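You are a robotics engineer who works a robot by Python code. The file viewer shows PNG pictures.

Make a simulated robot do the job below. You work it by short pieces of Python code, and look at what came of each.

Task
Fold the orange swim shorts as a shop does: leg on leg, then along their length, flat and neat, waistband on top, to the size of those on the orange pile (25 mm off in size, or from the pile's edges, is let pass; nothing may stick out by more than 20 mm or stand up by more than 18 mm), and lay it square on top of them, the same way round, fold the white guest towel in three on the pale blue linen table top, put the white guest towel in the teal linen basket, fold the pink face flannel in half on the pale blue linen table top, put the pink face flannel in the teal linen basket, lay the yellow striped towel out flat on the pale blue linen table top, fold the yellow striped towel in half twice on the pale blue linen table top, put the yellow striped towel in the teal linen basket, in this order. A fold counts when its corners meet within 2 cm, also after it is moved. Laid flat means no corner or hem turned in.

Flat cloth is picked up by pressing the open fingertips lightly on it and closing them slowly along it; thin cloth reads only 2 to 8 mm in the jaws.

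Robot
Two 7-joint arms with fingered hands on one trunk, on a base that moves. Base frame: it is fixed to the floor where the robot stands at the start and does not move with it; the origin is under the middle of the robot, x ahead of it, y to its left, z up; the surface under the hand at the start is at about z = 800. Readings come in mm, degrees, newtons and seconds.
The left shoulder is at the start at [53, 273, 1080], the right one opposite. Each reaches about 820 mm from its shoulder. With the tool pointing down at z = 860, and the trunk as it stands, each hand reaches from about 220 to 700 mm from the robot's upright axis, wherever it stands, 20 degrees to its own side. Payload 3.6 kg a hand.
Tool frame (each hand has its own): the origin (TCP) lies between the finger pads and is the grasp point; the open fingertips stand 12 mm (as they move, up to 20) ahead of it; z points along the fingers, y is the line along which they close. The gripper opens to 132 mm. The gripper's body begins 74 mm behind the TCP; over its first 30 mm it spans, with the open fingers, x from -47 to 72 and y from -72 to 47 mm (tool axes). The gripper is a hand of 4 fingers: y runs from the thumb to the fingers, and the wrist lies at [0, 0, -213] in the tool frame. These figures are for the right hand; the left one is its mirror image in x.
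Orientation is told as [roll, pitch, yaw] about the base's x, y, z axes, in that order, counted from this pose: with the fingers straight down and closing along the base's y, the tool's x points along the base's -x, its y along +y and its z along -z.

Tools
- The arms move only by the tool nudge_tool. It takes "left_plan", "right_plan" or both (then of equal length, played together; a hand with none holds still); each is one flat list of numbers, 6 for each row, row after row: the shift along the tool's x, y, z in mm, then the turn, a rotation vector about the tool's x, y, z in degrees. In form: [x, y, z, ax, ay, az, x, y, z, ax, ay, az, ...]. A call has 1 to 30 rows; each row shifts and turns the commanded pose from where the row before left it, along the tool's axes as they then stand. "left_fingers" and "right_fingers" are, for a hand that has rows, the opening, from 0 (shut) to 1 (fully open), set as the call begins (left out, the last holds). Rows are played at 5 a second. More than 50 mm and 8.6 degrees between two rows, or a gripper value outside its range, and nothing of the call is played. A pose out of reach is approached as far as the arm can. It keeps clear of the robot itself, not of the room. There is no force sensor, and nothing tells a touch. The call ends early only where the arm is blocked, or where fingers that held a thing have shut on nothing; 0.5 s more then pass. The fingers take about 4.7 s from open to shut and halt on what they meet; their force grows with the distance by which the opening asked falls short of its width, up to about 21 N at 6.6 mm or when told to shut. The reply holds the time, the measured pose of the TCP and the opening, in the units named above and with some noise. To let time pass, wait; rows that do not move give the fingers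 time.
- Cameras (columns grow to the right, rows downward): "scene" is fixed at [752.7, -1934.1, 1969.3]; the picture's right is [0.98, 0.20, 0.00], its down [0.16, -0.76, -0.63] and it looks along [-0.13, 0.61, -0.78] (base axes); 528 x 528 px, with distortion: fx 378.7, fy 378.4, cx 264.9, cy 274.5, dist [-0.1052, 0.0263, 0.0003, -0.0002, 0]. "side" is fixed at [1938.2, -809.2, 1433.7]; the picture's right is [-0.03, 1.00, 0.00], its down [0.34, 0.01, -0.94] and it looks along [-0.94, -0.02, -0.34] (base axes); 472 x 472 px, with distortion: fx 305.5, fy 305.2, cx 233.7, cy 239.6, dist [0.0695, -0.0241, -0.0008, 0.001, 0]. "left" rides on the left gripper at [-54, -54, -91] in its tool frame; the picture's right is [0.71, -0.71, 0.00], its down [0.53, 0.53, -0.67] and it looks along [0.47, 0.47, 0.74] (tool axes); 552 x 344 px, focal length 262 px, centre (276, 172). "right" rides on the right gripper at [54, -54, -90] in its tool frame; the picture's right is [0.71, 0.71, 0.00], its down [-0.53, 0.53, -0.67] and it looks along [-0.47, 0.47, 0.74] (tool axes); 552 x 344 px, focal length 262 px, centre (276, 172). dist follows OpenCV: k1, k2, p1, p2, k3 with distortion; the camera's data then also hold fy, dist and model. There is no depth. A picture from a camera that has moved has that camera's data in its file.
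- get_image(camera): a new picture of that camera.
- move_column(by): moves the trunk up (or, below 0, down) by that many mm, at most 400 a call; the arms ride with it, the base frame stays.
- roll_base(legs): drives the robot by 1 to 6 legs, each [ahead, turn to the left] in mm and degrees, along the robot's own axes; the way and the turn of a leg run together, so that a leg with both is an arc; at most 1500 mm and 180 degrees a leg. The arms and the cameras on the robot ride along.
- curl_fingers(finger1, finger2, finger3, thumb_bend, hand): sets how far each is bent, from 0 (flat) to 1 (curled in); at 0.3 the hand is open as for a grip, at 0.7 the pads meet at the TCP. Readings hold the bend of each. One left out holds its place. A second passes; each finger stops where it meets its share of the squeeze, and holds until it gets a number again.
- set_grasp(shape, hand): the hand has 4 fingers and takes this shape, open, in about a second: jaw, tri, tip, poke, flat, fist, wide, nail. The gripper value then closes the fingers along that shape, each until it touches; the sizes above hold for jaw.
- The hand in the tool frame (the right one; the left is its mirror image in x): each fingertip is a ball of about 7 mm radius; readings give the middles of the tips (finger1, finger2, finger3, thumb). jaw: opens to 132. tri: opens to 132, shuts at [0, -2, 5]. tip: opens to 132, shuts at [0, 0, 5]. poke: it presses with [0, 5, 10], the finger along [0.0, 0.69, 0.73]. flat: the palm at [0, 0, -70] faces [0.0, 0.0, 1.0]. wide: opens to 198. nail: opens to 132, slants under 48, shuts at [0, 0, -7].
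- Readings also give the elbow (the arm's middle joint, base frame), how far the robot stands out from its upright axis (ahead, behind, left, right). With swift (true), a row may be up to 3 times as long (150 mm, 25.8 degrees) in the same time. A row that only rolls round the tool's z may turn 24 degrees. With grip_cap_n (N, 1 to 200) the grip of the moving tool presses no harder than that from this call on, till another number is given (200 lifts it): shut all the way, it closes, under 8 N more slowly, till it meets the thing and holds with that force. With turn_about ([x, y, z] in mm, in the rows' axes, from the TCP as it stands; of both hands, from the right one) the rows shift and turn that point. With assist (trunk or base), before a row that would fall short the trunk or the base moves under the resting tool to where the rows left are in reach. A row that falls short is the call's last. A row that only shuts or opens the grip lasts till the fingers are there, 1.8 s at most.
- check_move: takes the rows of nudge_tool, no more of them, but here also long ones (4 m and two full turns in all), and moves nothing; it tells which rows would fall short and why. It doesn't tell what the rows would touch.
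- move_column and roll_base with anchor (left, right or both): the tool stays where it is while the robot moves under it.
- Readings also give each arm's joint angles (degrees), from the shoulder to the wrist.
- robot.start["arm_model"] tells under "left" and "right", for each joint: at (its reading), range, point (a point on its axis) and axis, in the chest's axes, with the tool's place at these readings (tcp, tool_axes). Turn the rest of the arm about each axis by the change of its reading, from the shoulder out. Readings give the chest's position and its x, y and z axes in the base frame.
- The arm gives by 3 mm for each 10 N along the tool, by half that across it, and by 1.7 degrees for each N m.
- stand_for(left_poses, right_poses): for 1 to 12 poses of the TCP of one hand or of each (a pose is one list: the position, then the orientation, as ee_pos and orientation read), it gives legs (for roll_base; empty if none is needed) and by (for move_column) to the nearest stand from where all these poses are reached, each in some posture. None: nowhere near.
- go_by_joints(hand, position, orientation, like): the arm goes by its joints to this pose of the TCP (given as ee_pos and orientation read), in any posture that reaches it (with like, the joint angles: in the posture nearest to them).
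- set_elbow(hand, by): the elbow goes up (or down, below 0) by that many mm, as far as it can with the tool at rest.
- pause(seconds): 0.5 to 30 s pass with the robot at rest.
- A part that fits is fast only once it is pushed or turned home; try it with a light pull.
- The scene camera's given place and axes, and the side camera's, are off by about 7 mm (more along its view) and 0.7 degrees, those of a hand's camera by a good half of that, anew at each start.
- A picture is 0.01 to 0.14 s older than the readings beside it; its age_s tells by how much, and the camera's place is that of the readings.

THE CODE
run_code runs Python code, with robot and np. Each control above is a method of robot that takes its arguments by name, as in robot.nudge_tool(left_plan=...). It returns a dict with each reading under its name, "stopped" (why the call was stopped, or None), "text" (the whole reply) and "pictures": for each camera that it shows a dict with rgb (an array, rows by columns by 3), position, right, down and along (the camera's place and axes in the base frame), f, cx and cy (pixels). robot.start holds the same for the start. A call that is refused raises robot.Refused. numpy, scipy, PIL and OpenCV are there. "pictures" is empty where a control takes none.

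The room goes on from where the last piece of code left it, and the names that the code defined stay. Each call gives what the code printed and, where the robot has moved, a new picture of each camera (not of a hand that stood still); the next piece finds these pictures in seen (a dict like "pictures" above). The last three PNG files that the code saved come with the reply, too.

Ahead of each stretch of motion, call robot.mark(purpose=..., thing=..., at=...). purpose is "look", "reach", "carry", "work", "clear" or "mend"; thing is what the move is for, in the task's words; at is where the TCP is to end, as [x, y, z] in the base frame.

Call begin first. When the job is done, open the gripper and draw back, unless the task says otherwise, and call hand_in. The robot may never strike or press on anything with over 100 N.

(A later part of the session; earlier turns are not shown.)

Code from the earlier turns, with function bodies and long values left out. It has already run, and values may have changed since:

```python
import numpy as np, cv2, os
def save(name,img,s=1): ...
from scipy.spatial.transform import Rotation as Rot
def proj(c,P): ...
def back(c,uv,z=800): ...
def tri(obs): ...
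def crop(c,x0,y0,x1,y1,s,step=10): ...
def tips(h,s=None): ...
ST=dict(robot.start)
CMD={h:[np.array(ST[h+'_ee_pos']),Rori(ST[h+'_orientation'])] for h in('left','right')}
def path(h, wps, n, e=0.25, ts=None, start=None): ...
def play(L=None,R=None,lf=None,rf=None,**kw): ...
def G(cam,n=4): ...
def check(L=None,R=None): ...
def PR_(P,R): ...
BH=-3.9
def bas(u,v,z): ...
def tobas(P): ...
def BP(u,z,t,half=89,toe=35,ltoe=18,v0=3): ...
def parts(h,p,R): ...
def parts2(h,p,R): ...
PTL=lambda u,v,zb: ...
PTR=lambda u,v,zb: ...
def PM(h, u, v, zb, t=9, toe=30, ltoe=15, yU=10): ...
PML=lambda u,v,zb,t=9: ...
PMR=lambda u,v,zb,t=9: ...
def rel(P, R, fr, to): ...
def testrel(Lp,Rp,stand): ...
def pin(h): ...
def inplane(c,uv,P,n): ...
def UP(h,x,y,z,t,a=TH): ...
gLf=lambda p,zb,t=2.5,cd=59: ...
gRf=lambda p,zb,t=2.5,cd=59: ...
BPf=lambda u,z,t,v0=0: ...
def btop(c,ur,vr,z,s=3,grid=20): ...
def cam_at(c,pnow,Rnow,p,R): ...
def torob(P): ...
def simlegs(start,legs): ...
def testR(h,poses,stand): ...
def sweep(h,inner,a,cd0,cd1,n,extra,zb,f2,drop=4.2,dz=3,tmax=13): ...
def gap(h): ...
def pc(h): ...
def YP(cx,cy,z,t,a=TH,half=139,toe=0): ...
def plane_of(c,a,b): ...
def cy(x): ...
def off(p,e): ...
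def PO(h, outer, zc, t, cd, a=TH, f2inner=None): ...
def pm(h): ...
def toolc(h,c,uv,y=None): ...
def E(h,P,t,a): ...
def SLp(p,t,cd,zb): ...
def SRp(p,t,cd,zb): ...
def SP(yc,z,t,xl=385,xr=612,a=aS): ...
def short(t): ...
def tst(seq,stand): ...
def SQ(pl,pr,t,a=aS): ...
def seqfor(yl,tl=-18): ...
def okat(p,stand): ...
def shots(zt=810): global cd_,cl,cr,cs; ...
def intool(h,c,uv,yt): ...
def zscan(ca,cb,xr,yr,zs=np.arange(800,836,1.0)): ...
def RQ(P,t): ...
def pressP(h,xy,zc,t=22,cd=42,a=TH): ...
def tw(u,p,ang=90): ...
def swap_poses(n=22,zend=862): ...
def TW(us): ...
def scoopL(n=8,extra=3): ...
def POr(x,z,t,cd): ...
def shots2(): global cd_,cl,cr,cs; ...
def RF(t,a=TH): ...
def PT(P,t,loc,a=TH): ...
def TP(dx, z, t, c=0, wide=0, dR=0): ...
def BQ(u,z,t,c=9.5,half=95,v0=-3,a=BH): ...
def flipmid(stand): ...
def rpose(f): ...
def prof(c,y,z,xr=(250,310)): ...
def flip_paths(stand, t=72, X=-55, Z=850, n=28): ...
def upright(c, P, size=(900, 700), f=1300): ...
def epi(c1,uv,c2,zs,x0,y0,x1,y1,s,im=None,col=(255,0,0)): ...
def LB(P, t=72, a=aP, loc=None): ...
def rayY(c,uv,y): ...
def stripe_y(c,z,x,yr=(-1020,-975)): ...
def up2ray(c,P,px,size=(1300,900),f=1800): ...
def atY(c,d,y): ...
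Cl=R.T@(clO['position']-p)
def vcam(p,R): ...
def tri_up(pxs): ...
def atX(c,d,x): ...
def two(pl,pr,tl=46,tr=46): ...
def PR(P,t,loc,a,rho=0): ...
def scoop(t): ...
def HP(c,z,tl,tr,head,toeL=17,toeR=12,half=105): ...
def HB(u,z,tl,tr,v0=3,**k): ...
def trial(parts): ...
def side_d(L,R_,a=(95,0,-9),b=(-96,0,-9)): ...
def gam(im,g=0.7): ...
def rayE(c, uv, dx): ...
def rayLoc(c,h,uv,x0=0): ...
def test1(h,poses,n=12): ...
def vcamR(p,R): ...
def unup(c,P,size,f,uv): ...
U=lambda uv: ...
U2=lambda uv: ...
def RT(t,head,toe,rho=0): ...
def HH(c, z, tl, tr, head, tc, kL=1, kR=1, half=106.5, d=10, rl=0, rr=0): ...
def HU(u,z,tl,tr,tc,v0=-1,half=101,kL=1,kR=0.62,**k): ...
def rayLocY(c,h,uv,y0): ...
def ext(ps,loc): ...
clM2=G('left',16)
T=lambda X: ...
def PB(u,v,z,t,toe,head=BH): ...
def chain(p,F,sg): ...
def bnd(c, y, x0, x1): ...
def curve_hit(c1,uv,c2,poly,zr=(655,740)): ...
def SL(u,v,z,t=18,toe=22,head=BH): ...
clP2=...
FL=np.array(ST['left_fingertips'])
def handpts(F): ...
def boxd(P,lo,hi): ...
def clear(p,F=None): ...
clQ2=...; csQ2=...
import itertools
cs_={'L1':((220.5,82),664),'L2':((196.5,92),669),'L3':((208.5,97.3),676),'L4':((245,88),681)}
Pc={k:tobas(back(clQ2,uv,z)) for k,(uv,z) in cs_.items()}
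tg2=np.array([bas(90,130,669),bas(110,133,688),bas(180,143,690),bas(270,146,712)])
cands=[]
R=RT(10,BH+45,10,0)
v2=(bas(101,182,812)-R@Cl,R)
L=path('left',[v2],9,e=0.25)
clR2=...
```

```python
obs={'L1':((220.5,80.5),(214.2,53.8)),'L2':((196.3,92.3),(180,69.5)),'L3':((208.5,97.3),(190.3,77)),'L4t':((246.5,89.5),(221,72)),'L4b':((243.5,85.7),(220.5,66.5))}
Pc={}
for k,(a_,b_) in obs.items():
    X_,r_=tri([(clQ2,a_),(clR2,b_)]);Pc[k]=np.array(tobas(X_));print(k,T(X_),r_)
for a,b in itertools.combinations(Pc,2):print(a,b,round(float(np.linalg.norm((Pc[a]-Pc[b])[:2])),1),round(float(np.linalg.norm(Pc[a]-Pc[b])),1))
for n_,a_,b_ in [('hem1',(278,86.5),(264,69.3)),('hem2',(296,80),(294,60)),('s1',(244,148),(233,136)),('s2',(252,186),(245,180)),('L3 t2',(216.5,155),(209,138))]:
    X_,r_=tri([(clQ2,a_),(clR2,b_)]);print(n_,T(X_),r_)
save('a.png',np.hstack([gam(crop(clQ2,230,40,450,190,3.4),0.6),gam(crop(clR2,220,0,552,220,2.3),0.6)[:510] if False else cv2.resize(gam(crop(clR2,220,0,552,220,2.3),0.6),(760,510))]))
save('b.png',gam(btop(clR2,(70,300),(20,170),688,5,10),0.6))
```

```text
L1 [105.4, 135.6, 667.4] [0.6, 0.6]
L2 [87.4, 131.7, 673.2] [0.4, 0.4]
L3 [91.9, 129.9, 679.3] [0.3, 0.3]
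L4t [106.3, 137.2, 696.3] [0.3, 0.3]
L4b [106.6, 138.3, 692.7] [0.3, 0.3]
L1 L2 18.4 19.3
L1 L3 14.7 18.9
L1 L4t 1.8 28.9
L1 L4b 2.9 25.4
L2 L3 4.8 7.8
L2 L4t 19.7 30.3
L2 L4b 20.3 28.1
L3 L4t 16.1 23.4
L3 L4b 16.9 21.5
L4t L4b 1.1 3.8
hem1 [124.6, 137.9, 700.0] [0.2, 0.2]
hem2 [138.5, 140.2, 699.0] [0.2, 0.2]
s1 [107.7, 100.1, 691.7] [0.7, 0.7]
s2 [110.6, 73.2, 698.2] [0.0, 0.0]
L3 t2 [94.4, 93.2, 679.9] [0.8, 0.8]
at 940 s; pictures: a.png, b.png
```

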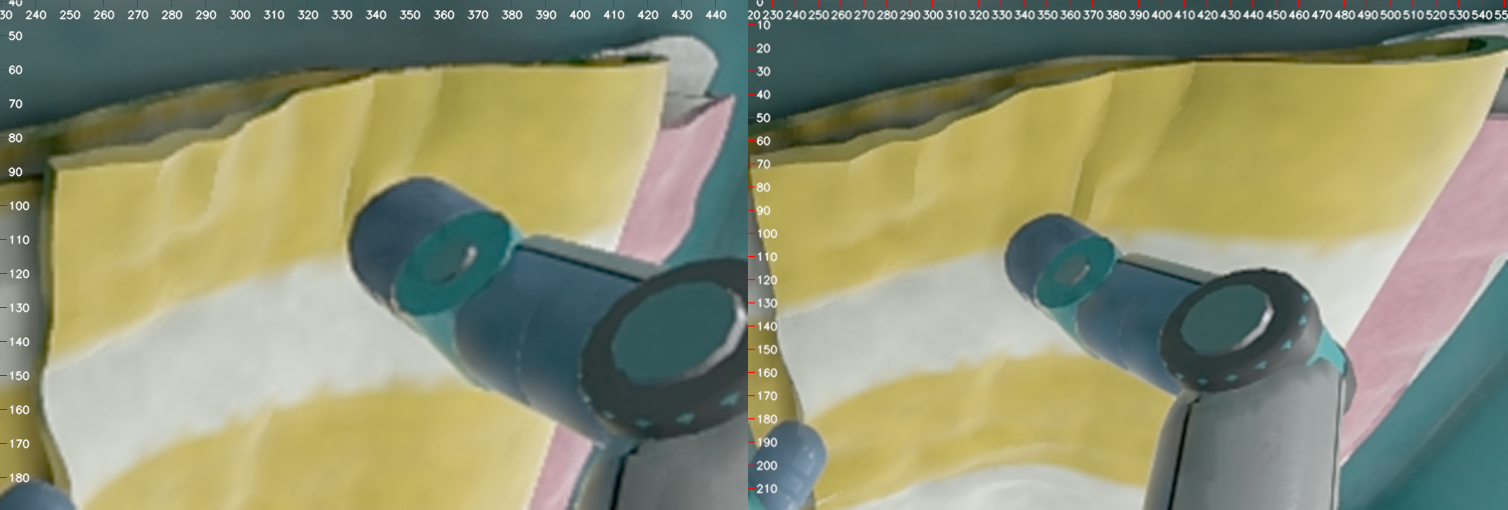

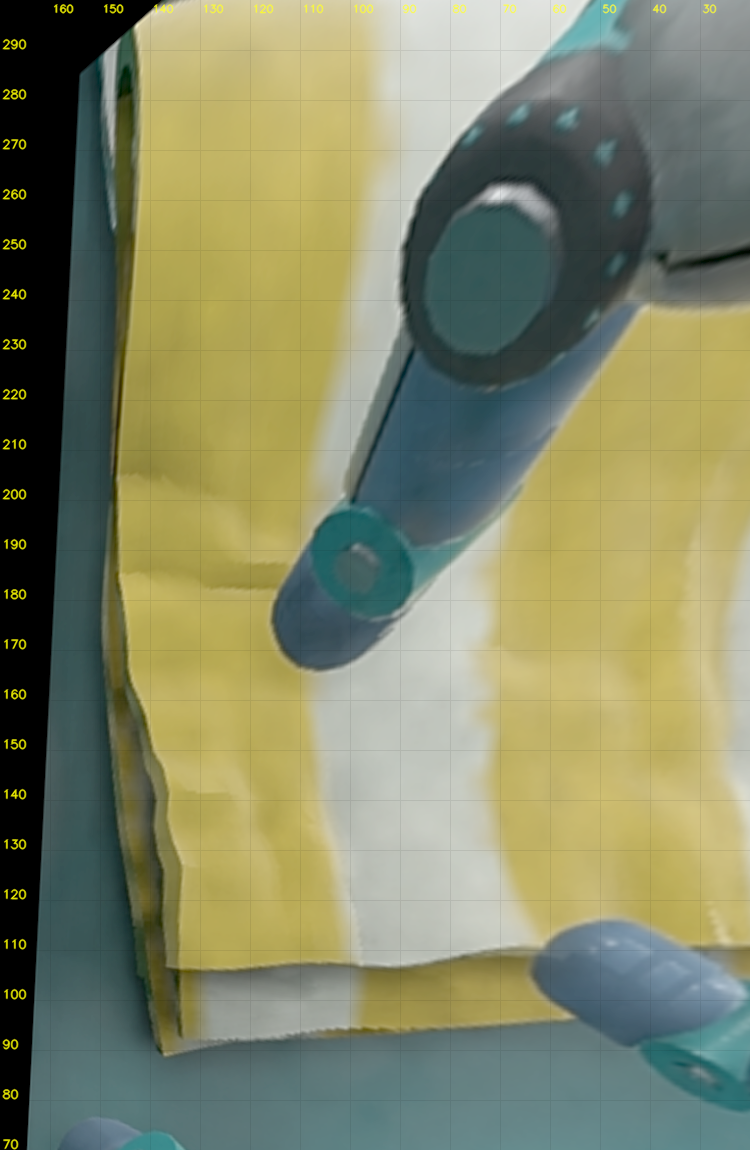

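```python
corn=np.array([bas(105.4,135.6,667.4),bas(87.4,131.7,673),bas(106.3,137.2,696),bas(100,137,688)])
im=clR2['rgb'].copy();cols=[(255,0,0),(0,255,0),(0,128,255),(255,0,255)]
for i,(hd,t,toe) in enumerate([(0,15,22),(20,12,22),(35,10,20),(45,10,18)]):
    a=SL(126,122,699,t,toe,BH+hd);uv=proj(vcam(*a),corn);b=SL(126,122,730,t,toe,BH+hd);uv2=proj(vcam(*b),corn)
    print(hd,clear(a),uv.round(0).tolist(),uv2.round(0).tolist(),np.round([tobas(a[0]+a[1]@f) for f in FL],0).tolist())
    for q in uv:cv2.circle(im,(int(q[0]),int(q[1])),3,cols[i],-1)
    for q in uv2:cv2.circle(im,(int(q[0]),int(q[1])),4,cols[i],1)
save('a.png',im,2)
# height of the top layer along the stripe's left border and the hem
polyQ=[(x,bnd({'rgb':np.transpose(clQ2['rgb'],(1,0,2))},x,y0,y0+26)) for x,y0 in[(250,132),(262,126),(275,120),(290,113),(305,107),(320,104),(330,102)]]
for x,y0 in[(242,118),(255,115),(270,110),(285,104),(300,101),(315,98),(328,96)]:
    uv=(x,bnd({'rgb':np.transpose(clR2['rgb'],(1,0,2))},x,y0,y0+26));print(np.round(uv,1),curve_hit(clR2,uv,clQ2,polyQ))
for n_,a_,b_ in [('k1',(276,106),(263,100)),('k2',(290,104),(289,92)),('k3',(339,60),(379,31)),('k4',(359,59),(415,26))]:
    X_,r_=tri([(clQ2,a_),(clR2,b_)]);print(n_,T(X_),r_)
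```

```text
0 {'near': 50.7, 'left': 33.5, 'right': 142.7, 'table': 47.0, 'pack': 0.0, 'floor': 28.0} [[43.0, 39.0], [40.0, 89.0], [28.0, 65.0], [27.0, 71.0]] [[50.0, 16.0], [47.0, 59.0], [40.0, 33.0], [37.0, 40.0]] [[126.0, 122.0, 699.0], [91.0, 49.0, 717.0], [107.0, -35.0, 775.0], [157.0, 49.0, 735.0]]
20 {'near': 76.9, 'left': 24.4, 'right': 147.2, 'table': 35.8, 'pack': 0.0, 'floor': 28.0} [[28.0, 10.0], [2.0, 55.0], [9.0, 34.0], [-0.0, 37.0]] [[39.0, -13.0], [17.0, 25.0], [26.0, 2.0], [18.0, 6.0]] [[126.0, 122.0, 699.0], [119.0, 42.0, 719.0], [166.0, -31.0, 776.0], [181.0, 65.0, 734.0]]
35 {'near': 94.1, 'left': 20.7, 'right': 162.7, 'table': 30.7, 'pack': -1.0, 'floor': 28.0} [[27.0, -13.0], [-20.0, 21.0], [3.0, 7.0], [-11.0, 6.0]] [[43.0, -34.0], [5.0, -5.0], [27.0, -21.0], [14.0, -21.0]] [[126.0, 122.0, 699.0], [142.0, 42.0, 718.0], [209.0, -15.0, 771.0], [196.0, 81.0, 730.0]]
45 {'near': 105.5, 'left': 20.6, 'right': 178.1, 'table': 30.0, 'pack': -3.5, 'floor': 28.0} [[30.0, -26.0], [-29.0, -2.0], [3.0, -11.0], [-13.0, -15.0]] [[49.0, -42.0], [2.0, -23.0], [32.0, -33.0], [18.0, -36.0]] [[126.0, 122.0, 699.0], [156.0, 46.0, 715.0], [234.0, 0.0, 765.0], [203.0, 94.0, 727.0]]
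[242. 131.] ([110.3, 120.7, 718.5], 0.6)
[255.  126.6] ([117.4, 116.0, 709.2], 1.1)
[270.  122.6] ([127.2, 109.2, 697.0], 0.9)
[285.  117.1] ([140.2, 100.8, 680.0], 1.9)
[300.  113.9] ([157.2, 88.6, 658.8], 1.1)
[315.  110.2] ([169.7, 87.8, 655.2], 1.1)
[328.  108.3] ([179.8, 87.6, 655.0], 0.0)
k1 [122.7, 126.6, 702.9] [1.1, 1.1]
k2 [136.7, 125.4, 698.1] [0.1, 0.1]
k3 [182.1, 147.7, 692.0] [0.5, 0.5]
k4 [198.3, 149.0, 695.7] [0.1, 0.1]
at 940 s; pictures: a.png
```

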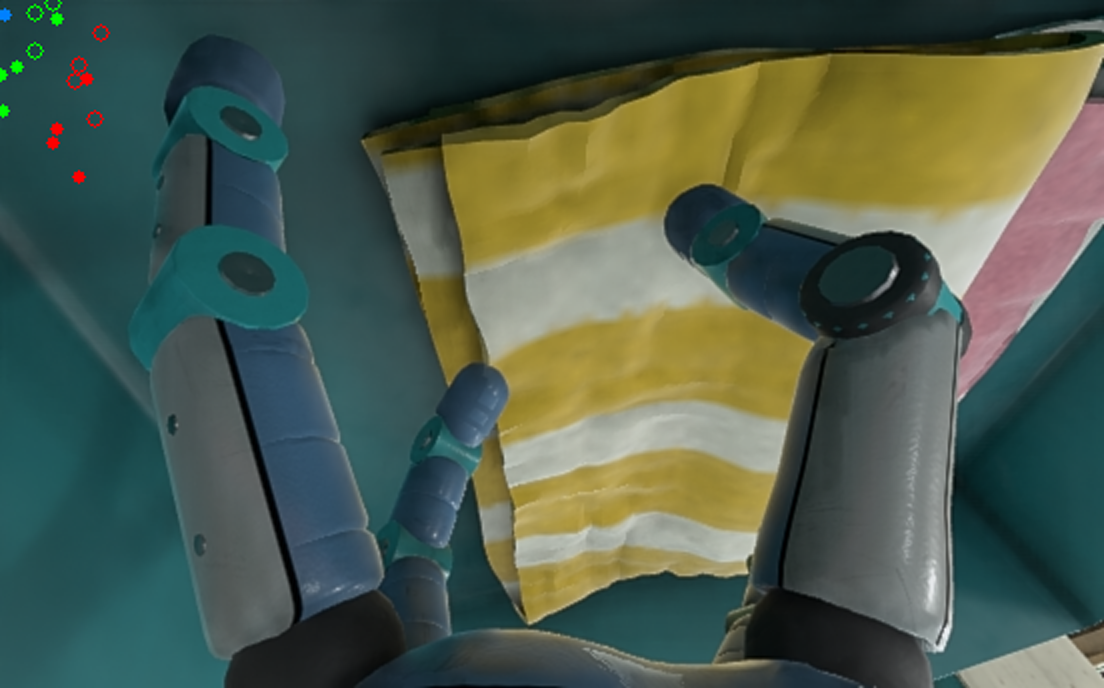

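```python
w=[SL(105,140,728,12,17,BH+25),SL(137,123,717,15,22),SL(136,123,700,15,22)]
L=path('left',w,17,e=0.2,ts=np.array([1.2,2.5,3.5]))
print([min(v for k,v in clear(p).items() if k!='pack') for p in L],[clear(p)['pack'] for p in L])
if min(min(v for k,v in clear(p).items() if k!='pack') for p in L)>7 and check(L):
    robot.mark(purpose='work',thing='yellow striped towel',at=[float(v) for v in w[-1][0]])
    play(L)
    clS2=G('left',20)
    print(T(clS2['position']),np.round([tobas(p) for p in tips('left',ST)],1).tolist(),proj(clS2,corn).round(0).tolist())
    save('a.png',gam(crop(clS2,0,0,200,180,6),0.55))
```

```text
[16.0, 18.5, 22.0, 25.4, 28.7, 31.7, 34.6, 38.1, 41.8, 45.2, 46.4, 45.6, 42.9, 39.1, 34.6, 31.1, 29.0] [19.9, 21.2, 23.6, 26.9, 29.1, 29.2, 27.8, 26.1, 24.2, 22.0, 19.7, 17.6, 14.9, 11.1, 6.6, 3.1, 1.0]
left n 17 max step 9.6 4.8
every row is in reach
[165.9, 137.9, 804.7] [[136.1, 122.4, 700.6], [101.3, 49.0, 718.7], [117.9, -35.0, 776.7], [166.9, 49.9, 737.0]] [[37.0, 59.0], [34.0, 106.0], [21.0, 88.0], [20.0, 93.0]]
at 944 s; pictures: scene, left, side, a.png
```

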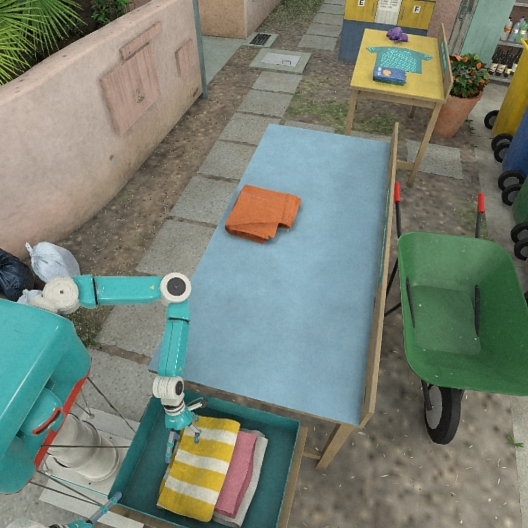

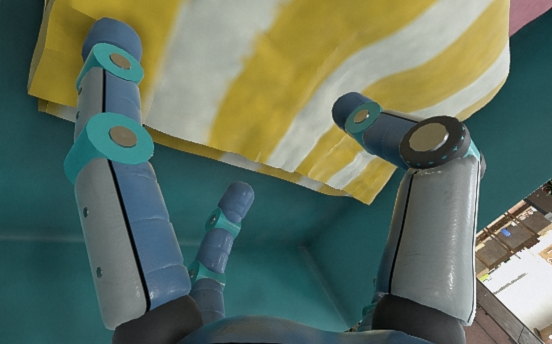

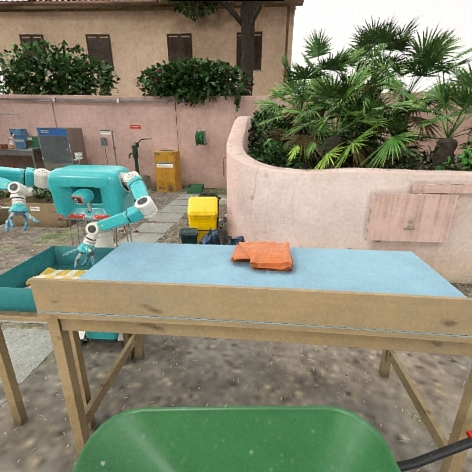

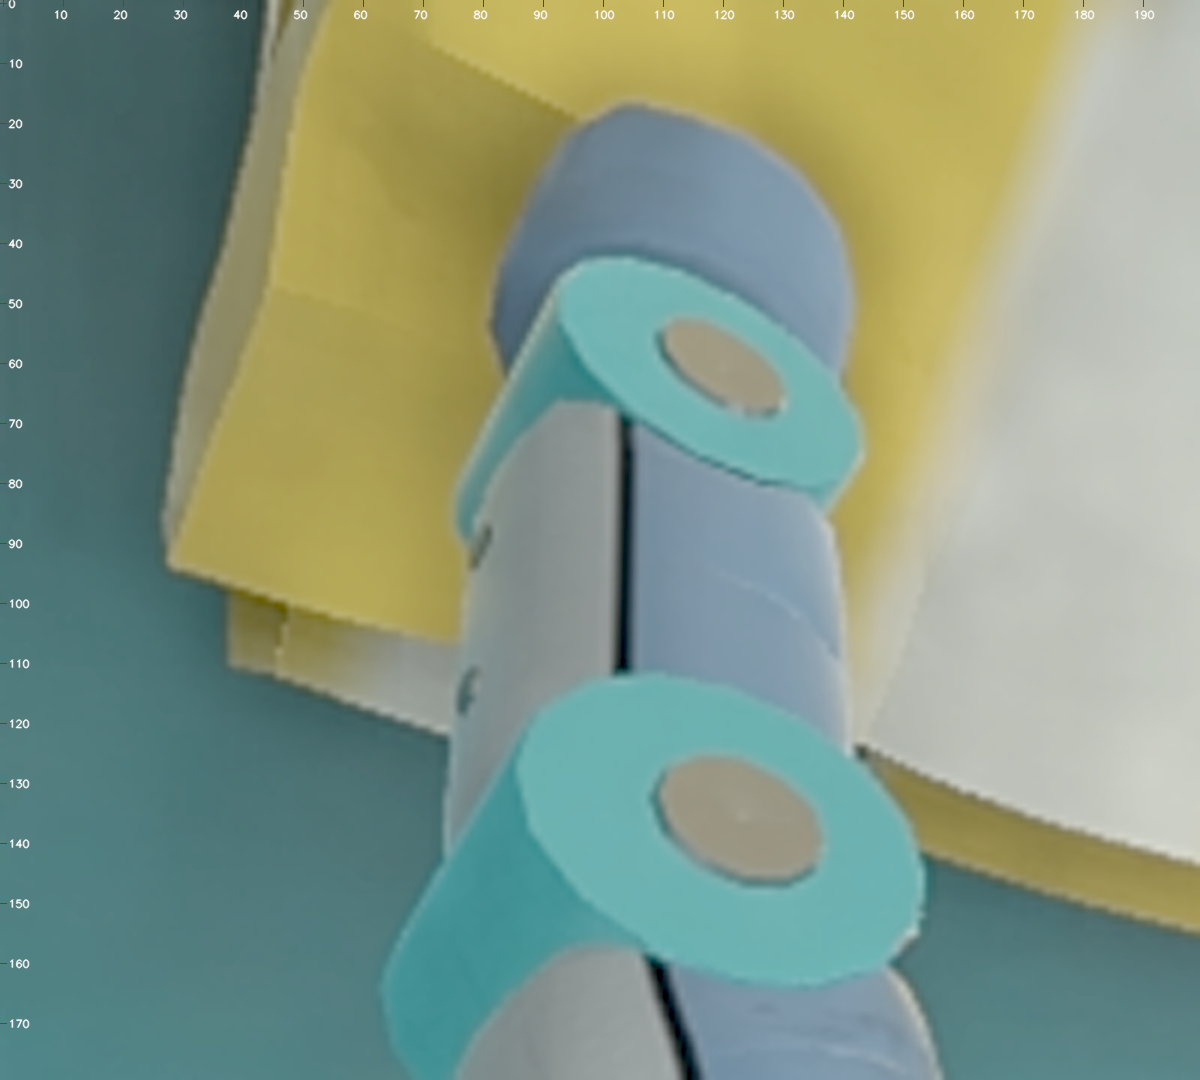

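```python
robot.mark(purpose='work',thing='yellow striped towel',at=list(map(float,SL(127,123,699,15,22)[0])))
L=path('left',[SL(127,123,699,15,22)],5)
if check(L):
    play(L)
    print([T(x) for x in tips('left',ST)])
    clS3=G('left')
    save('a.png',gam(clS3['rgb'],.8),2)
    save('b.png',np.hstack([crop(clS2,0,50,130,170,5),crop(clS3,0,50,130,170,5)]))
```

```text
left n 5 max step 2.1 0.0
every row is in reach
[[127.3, 122.9, 700.0], [92.5, 49.5, 718.1], [109.0, -34.5, 776.1], [158.1, 50.4, 736.4]]
at 946 s; pictures: scene, left, side, a.png, b.png
```

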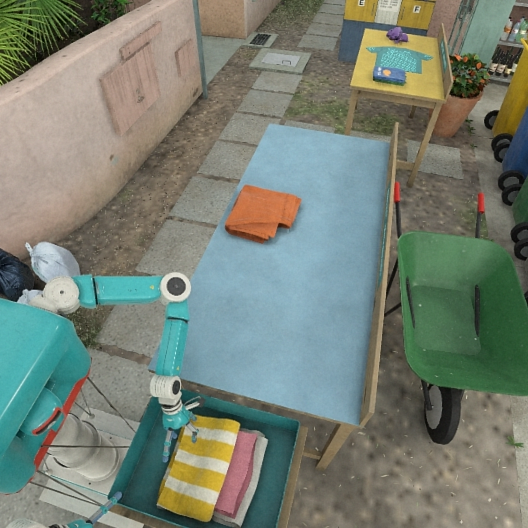

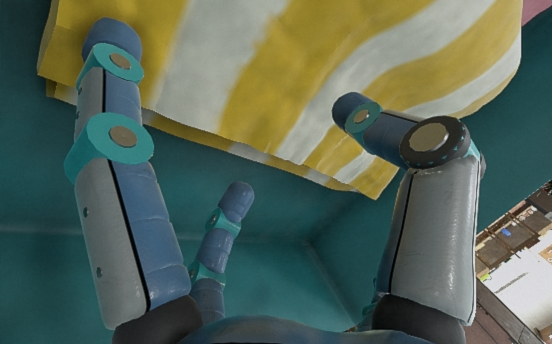

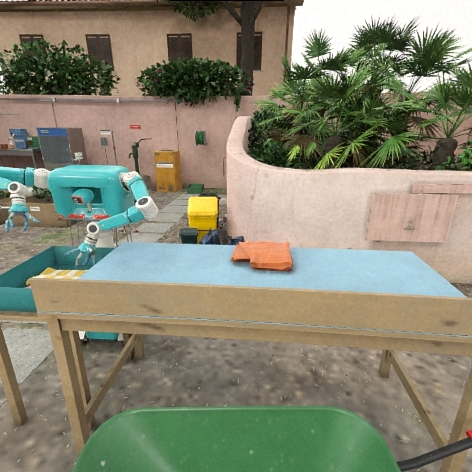

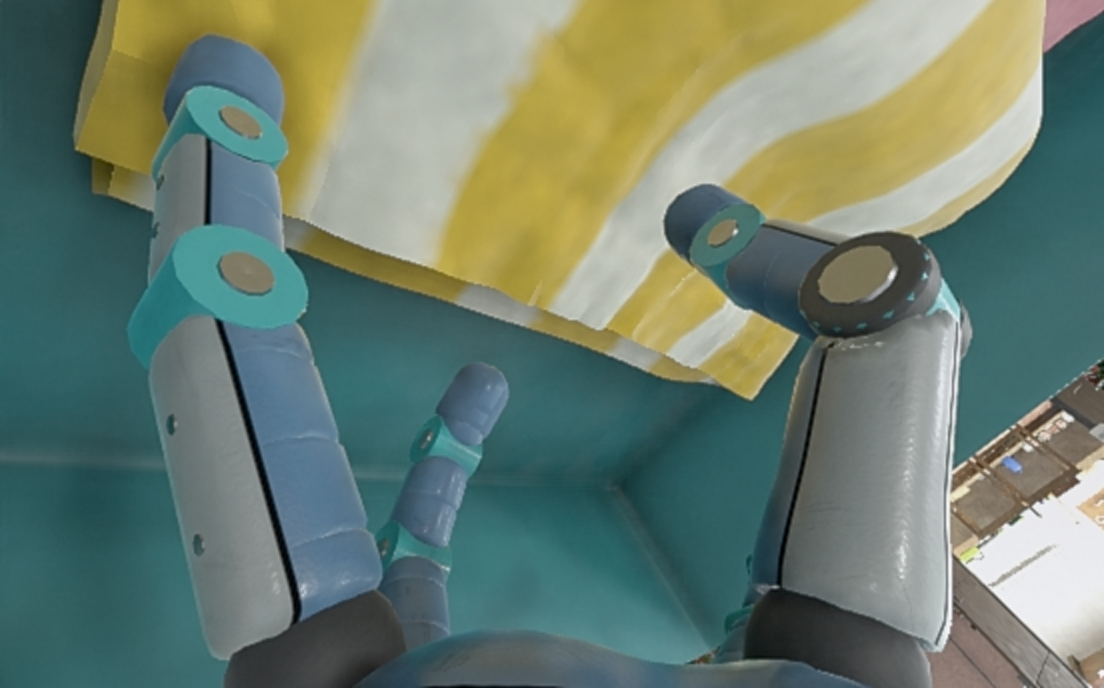

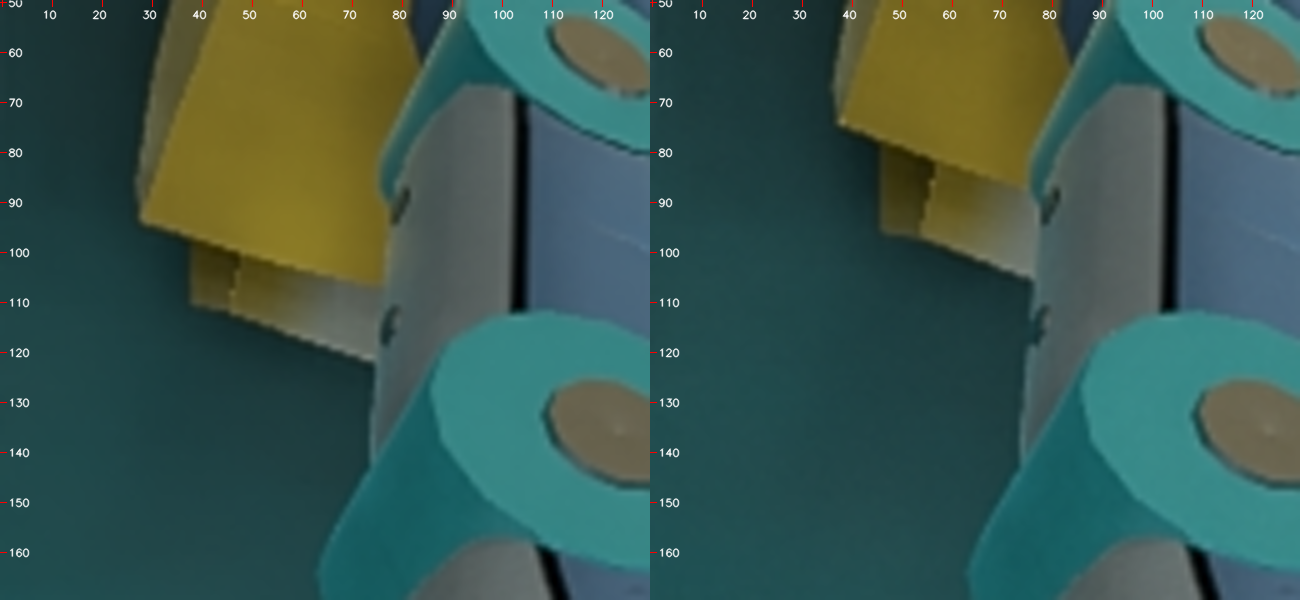

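```python
for nm,a,b in [('L4',(28,94),(38,74.3)),('L2',(38,110),(46,96.3)),('L3',(46,112),(54,97))]:
    X,e=tri([(clS2,a),(clS3,b)]);print(nm,T(X),e)
for nm,X in [('L1',(105.4,135.6,667)),('L2',(87.4,131.7,673)),('L3',(91.9,129.9,679)),('L4',(106.4,137.7,694.5))]:
    print(nm,np.round(proj(clS2,bas(*X)),1),np.round(proj(clS3,bas(*X)),1))
print(T(clS3['position']))
save('a.png',np.hstack([crop(clS2,20,0,200,150,4),crop(clS3,20,0,200,150,4)]))
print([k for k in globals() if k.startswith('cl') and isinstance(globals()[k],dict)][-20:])
```

```text
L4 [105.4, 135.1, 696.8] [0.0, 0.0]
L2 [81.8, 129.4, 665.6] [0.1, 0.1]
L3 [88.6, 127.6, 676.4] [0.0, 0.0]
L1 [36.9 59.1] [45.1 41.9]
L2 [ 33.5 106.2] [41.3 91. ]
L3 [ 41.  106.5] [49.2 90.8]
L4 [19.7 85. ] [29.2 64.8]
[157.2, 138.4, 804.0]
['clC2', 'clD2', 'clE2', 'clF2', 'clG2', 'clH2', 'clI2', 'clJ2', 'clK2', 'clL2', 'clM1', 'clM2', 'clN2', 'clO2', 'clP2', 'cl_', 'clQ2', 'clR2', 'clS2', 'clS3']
at 946 s; pictures: a.png
```

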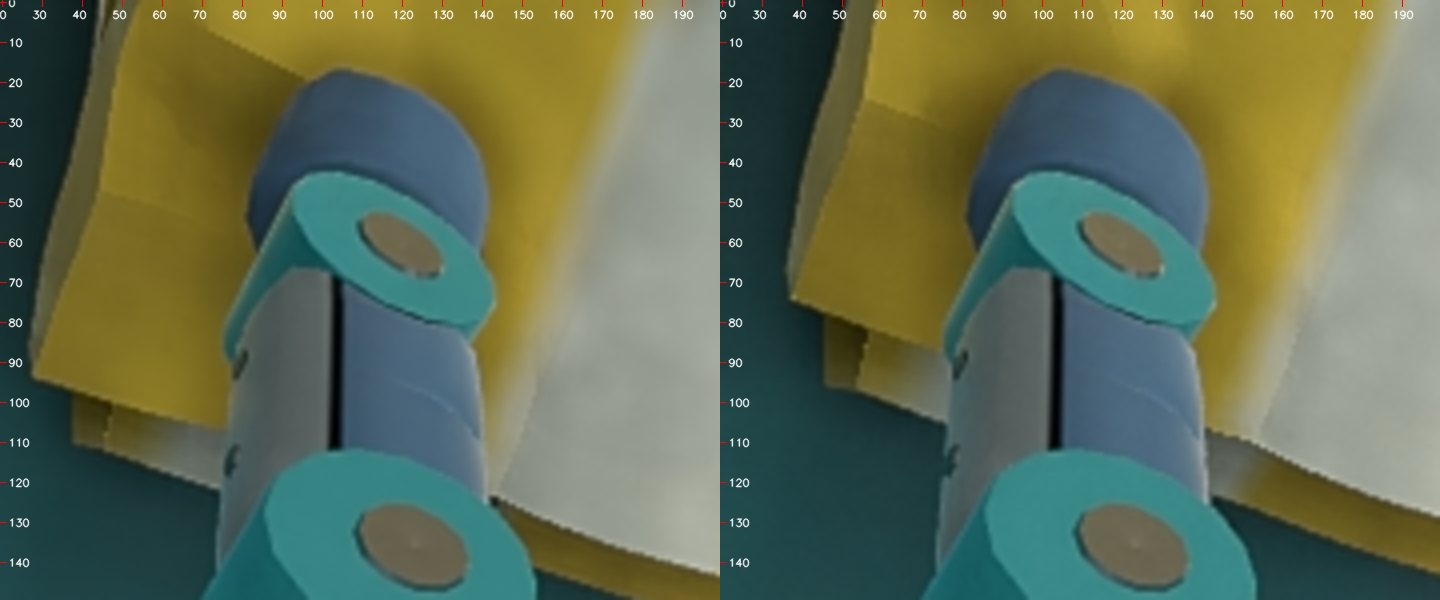

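```python
for n,k in zip('abc',['clP2','clQ2','clR2']):
    c=globals()[k];print(k,T(c['position']))
    save(n+'.png',gam(c['rgb'],.75),2.2)
```

```text
clP2 [137.2, 110.1, 821.8]
clQ2 [31.5, 175.1, 818.1]
clR2 [101.7, 181.8, 812.1]
at 946 s; pictures: a.png, b.png, c.png
```

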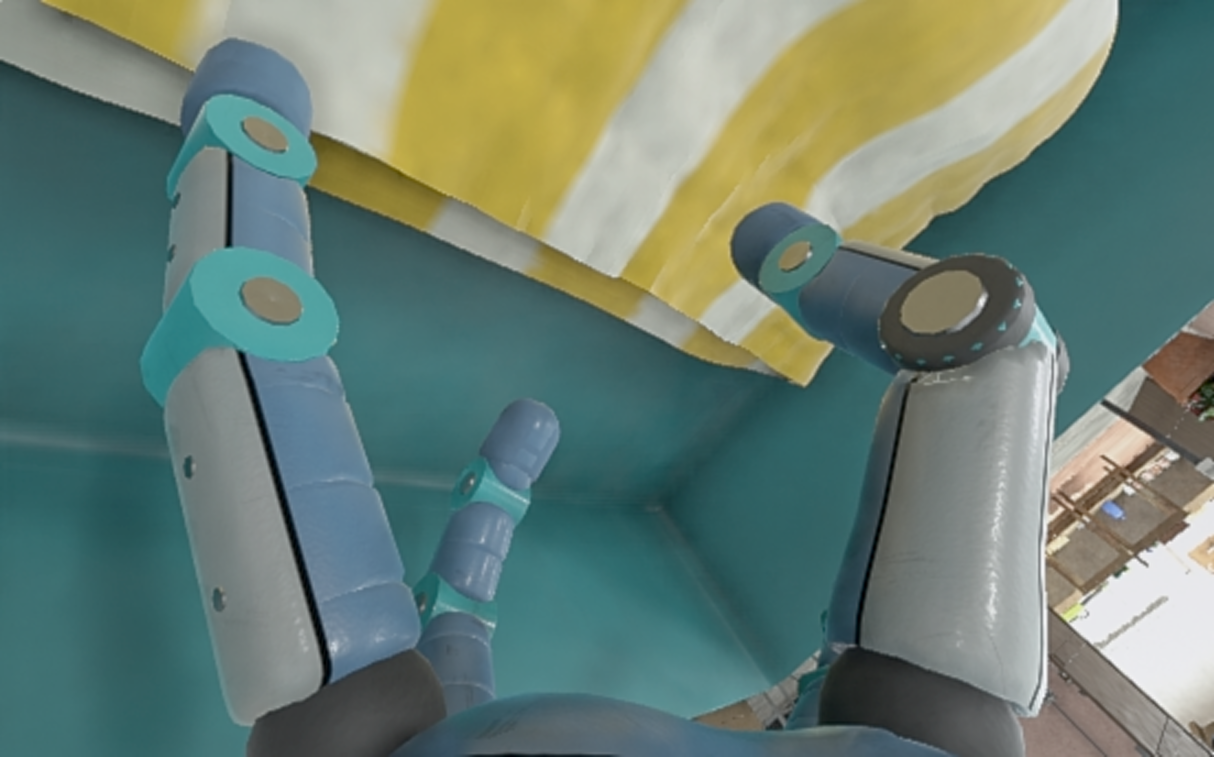

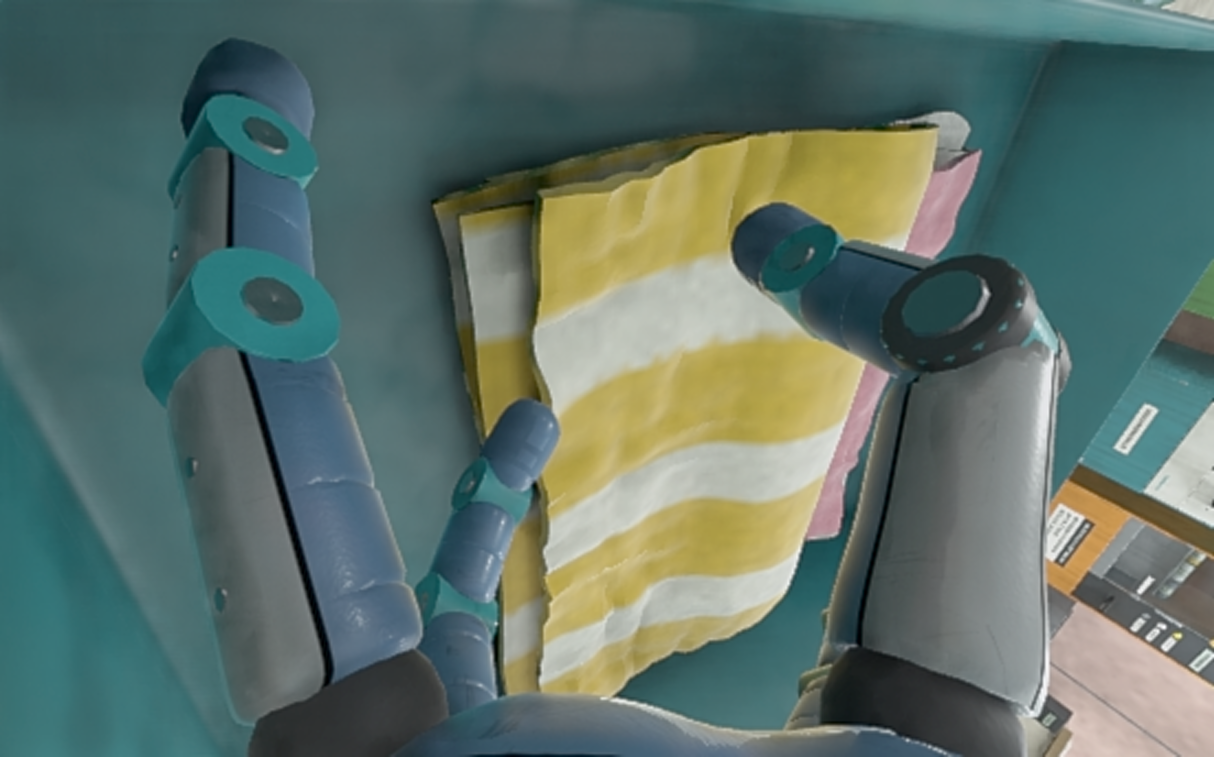

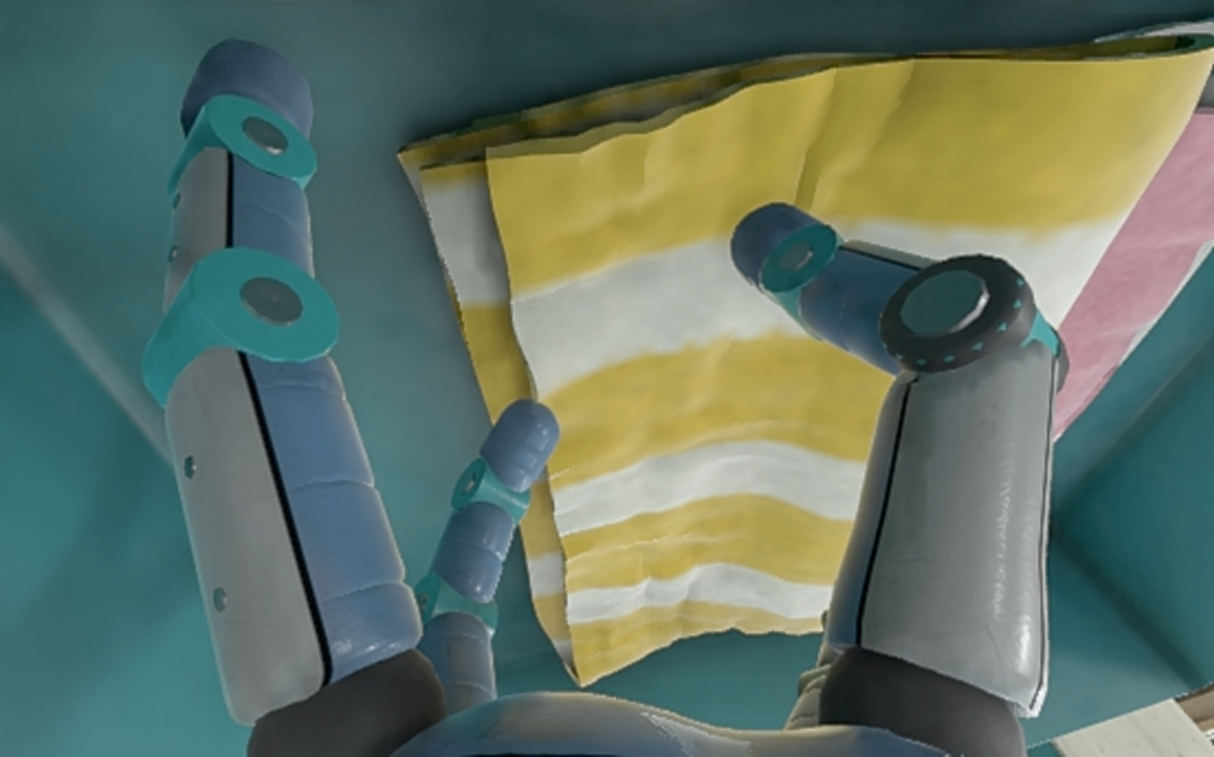

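```python
robot.mark(purpose='work',thing='yellow striped towel',at=list(map(float,SL(121,123,694.5,15,22)[0])))
L=path('left',[SL(126.5,123,695.5,15,22),SL(121,123,694.5,15,22)],6)
print(clear(L[-1]))
if check(L):
    play(L)
    print([T(x) for x in tips('left',ST)])
    clS4=G('left')
    save('b.png',np.hstack([crop(clS3,20,0,200,150,4),crop(clS4,20,0,200,150,4)]))
    for nm,X in [('L4',(105.4,135.1,696.8)),('L2',(81.8,129.4,665.6)),('L3',(88.6,127.6,676.4))]:
        print(nm,np.round(proj(clS4,bas(*X)),1))
```

```text
{'near': 45.7, 'left': 29.9, 'right': 143.7, 'table': 45.1, 'pack': -4.5, 'floor': 23.5}
left n 6 max step 2.2 0.0
every row is in reach
[[121.4, 123.4, 694.8], [86.7, 50.0, 712.9], [103.5, -34.0, 770.9], [152.3, 51.0, 731.2]]
L4 [44.1 66.6]
L2 [50.3 91.2]
L3 [59.6 91.8]
at 947 s; pictures: scene, left, side, b.png
```

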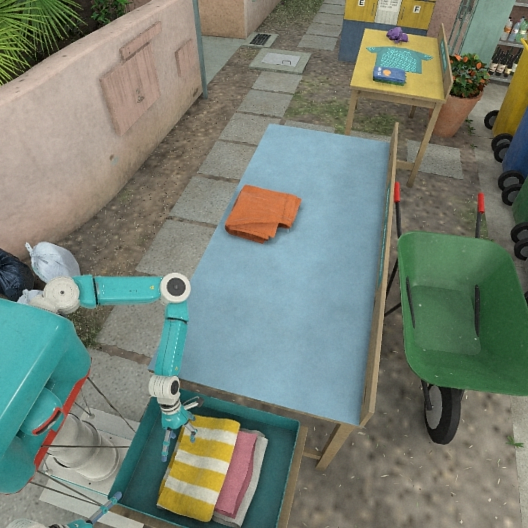

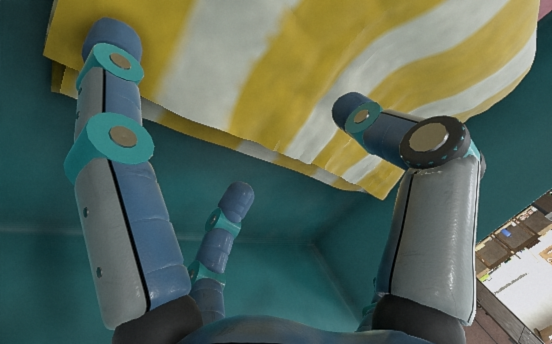

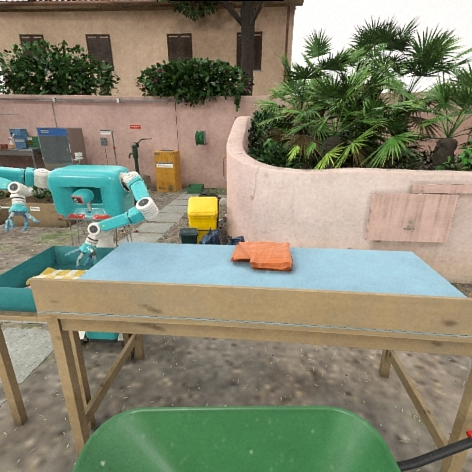

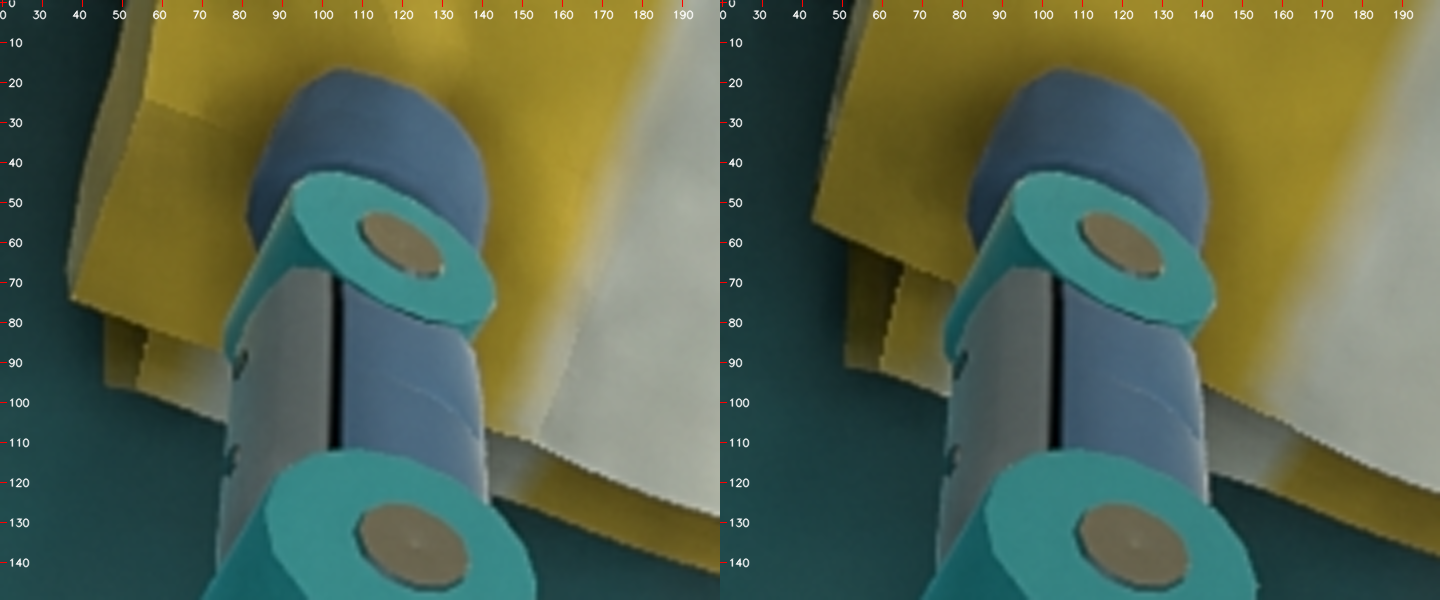

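```python
for z in (680,684,688,692):print(z,T(back(clS4,[(42.7,55)],z)))
for z in (667,673):print('L2',T(back(clS4,[(51,91.5)],z)),T(back(clS3,[(46,96.3)],z)))
for z in (679,):print('L3',T(back(clS4,[(60,92)],z)),T(back(clS3,[(54,97)],z)))
print(T(back(clS3,[(38,74.3)],695)))
```

```text
680 [101.7, 135.8, 680.0]
684 [103.4, 136.0, 684.0]
688 [105.0, 136.1, 688.0]
692 [106.7, 136.2, 692.0]
L2 [82.5, 129.3, 667.0] [82.5, 129.4, 667.0]
L2 [85.6, 129.7, 673.0] [85.8, 129.8, 673.0]
L3 [89.9, 127.7, 679.0] [90.0, 127.9, 679.0]
[104.6, 135.0, 695.0]
at 947 s; pictures: none, as the robot has not moved
```

```python
robot.mark(purpose='work',thing='yellow striped towel',at=list(map(float,SL(115.5,122.5,692,15,22)[0])))
L=path('left',[SL(120,123,692.7,15,22),SL(115.5,122.5,692,15,22)],5)
if check(L):
    play(L)
    print([T(x) for x in tips('left',ST)])
    clS5=G('left')
    save('b.png',np.hstack([crop(clS4,20,0,200,150,4),crop(clS5,20,0,200,150,4)]))
    for nm,X in [('L4',(104.2,136,686)),('L2',(85.7,129.7,673)),('L3',(90,127.8,679))]:
        print(nm,np.round(proj(clS5,bas(*X)),1))
```

```text
left n 5 max step 1.7 0.0
every row is in reach
[[116.3, 122.4, 692.4], [81.5, 49.0, 710.5], [98.1, -35.0, 768.5], [147.1, 49.9, 728.8]]
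L4 [44.2 41.8]
L2 [52.6 82. ]
L3 [61.7 81.9]
at 948 s; pictures: scene, left, side, b.png
```

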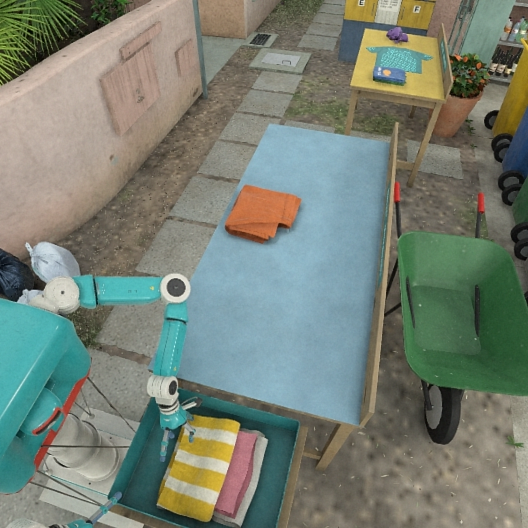

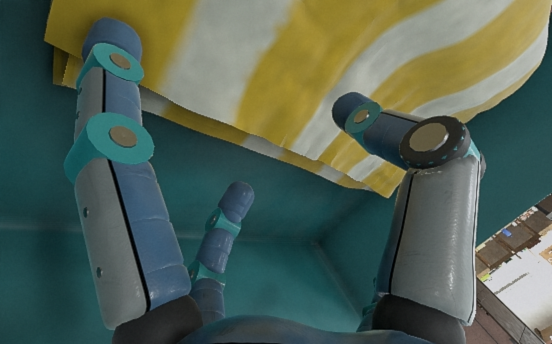

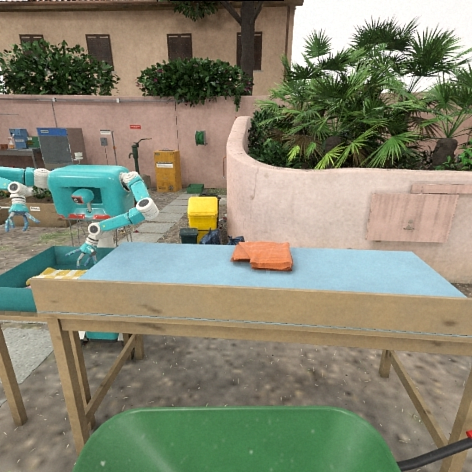

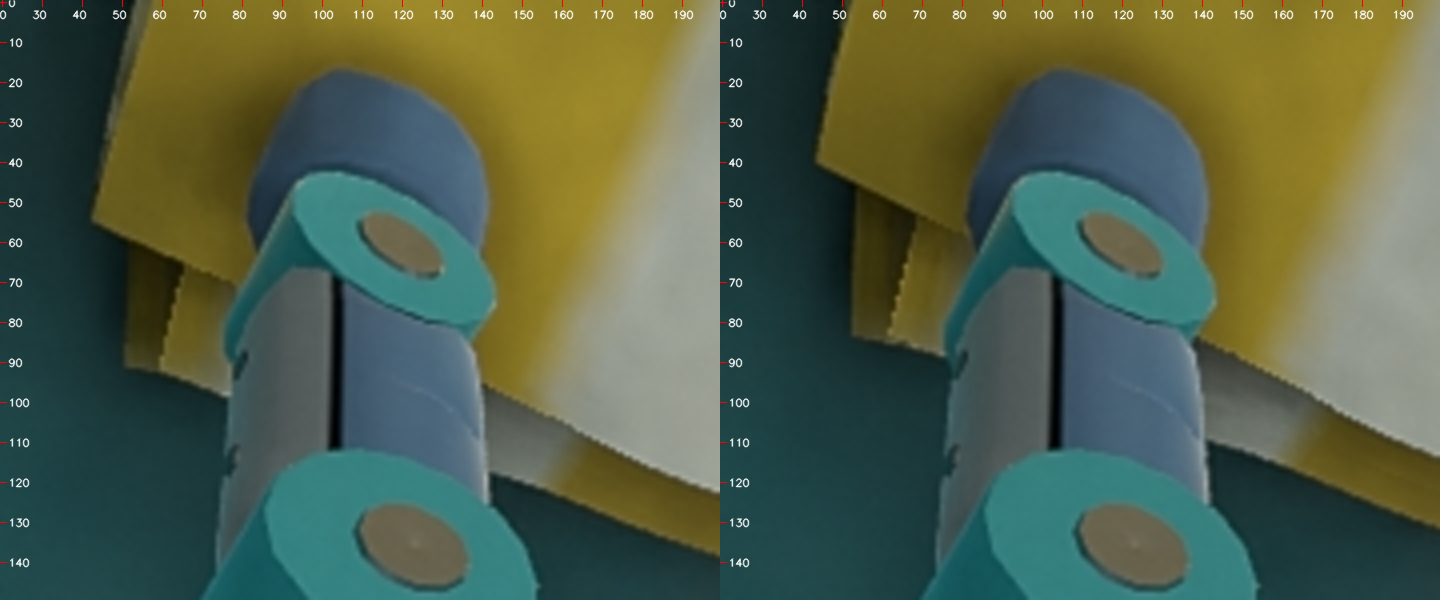

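```python
save('a.png',gam(crop(clR2,170,0,360,100,7),.7))
save('b.png',gam(crop(clR2,360,0,552,100,7),.7))
save('c.png',gam(crop(clQ2,185,40,455,120,5),.7))
```

```text
at 948 s; pictures: a.png, b.png, c.png
```

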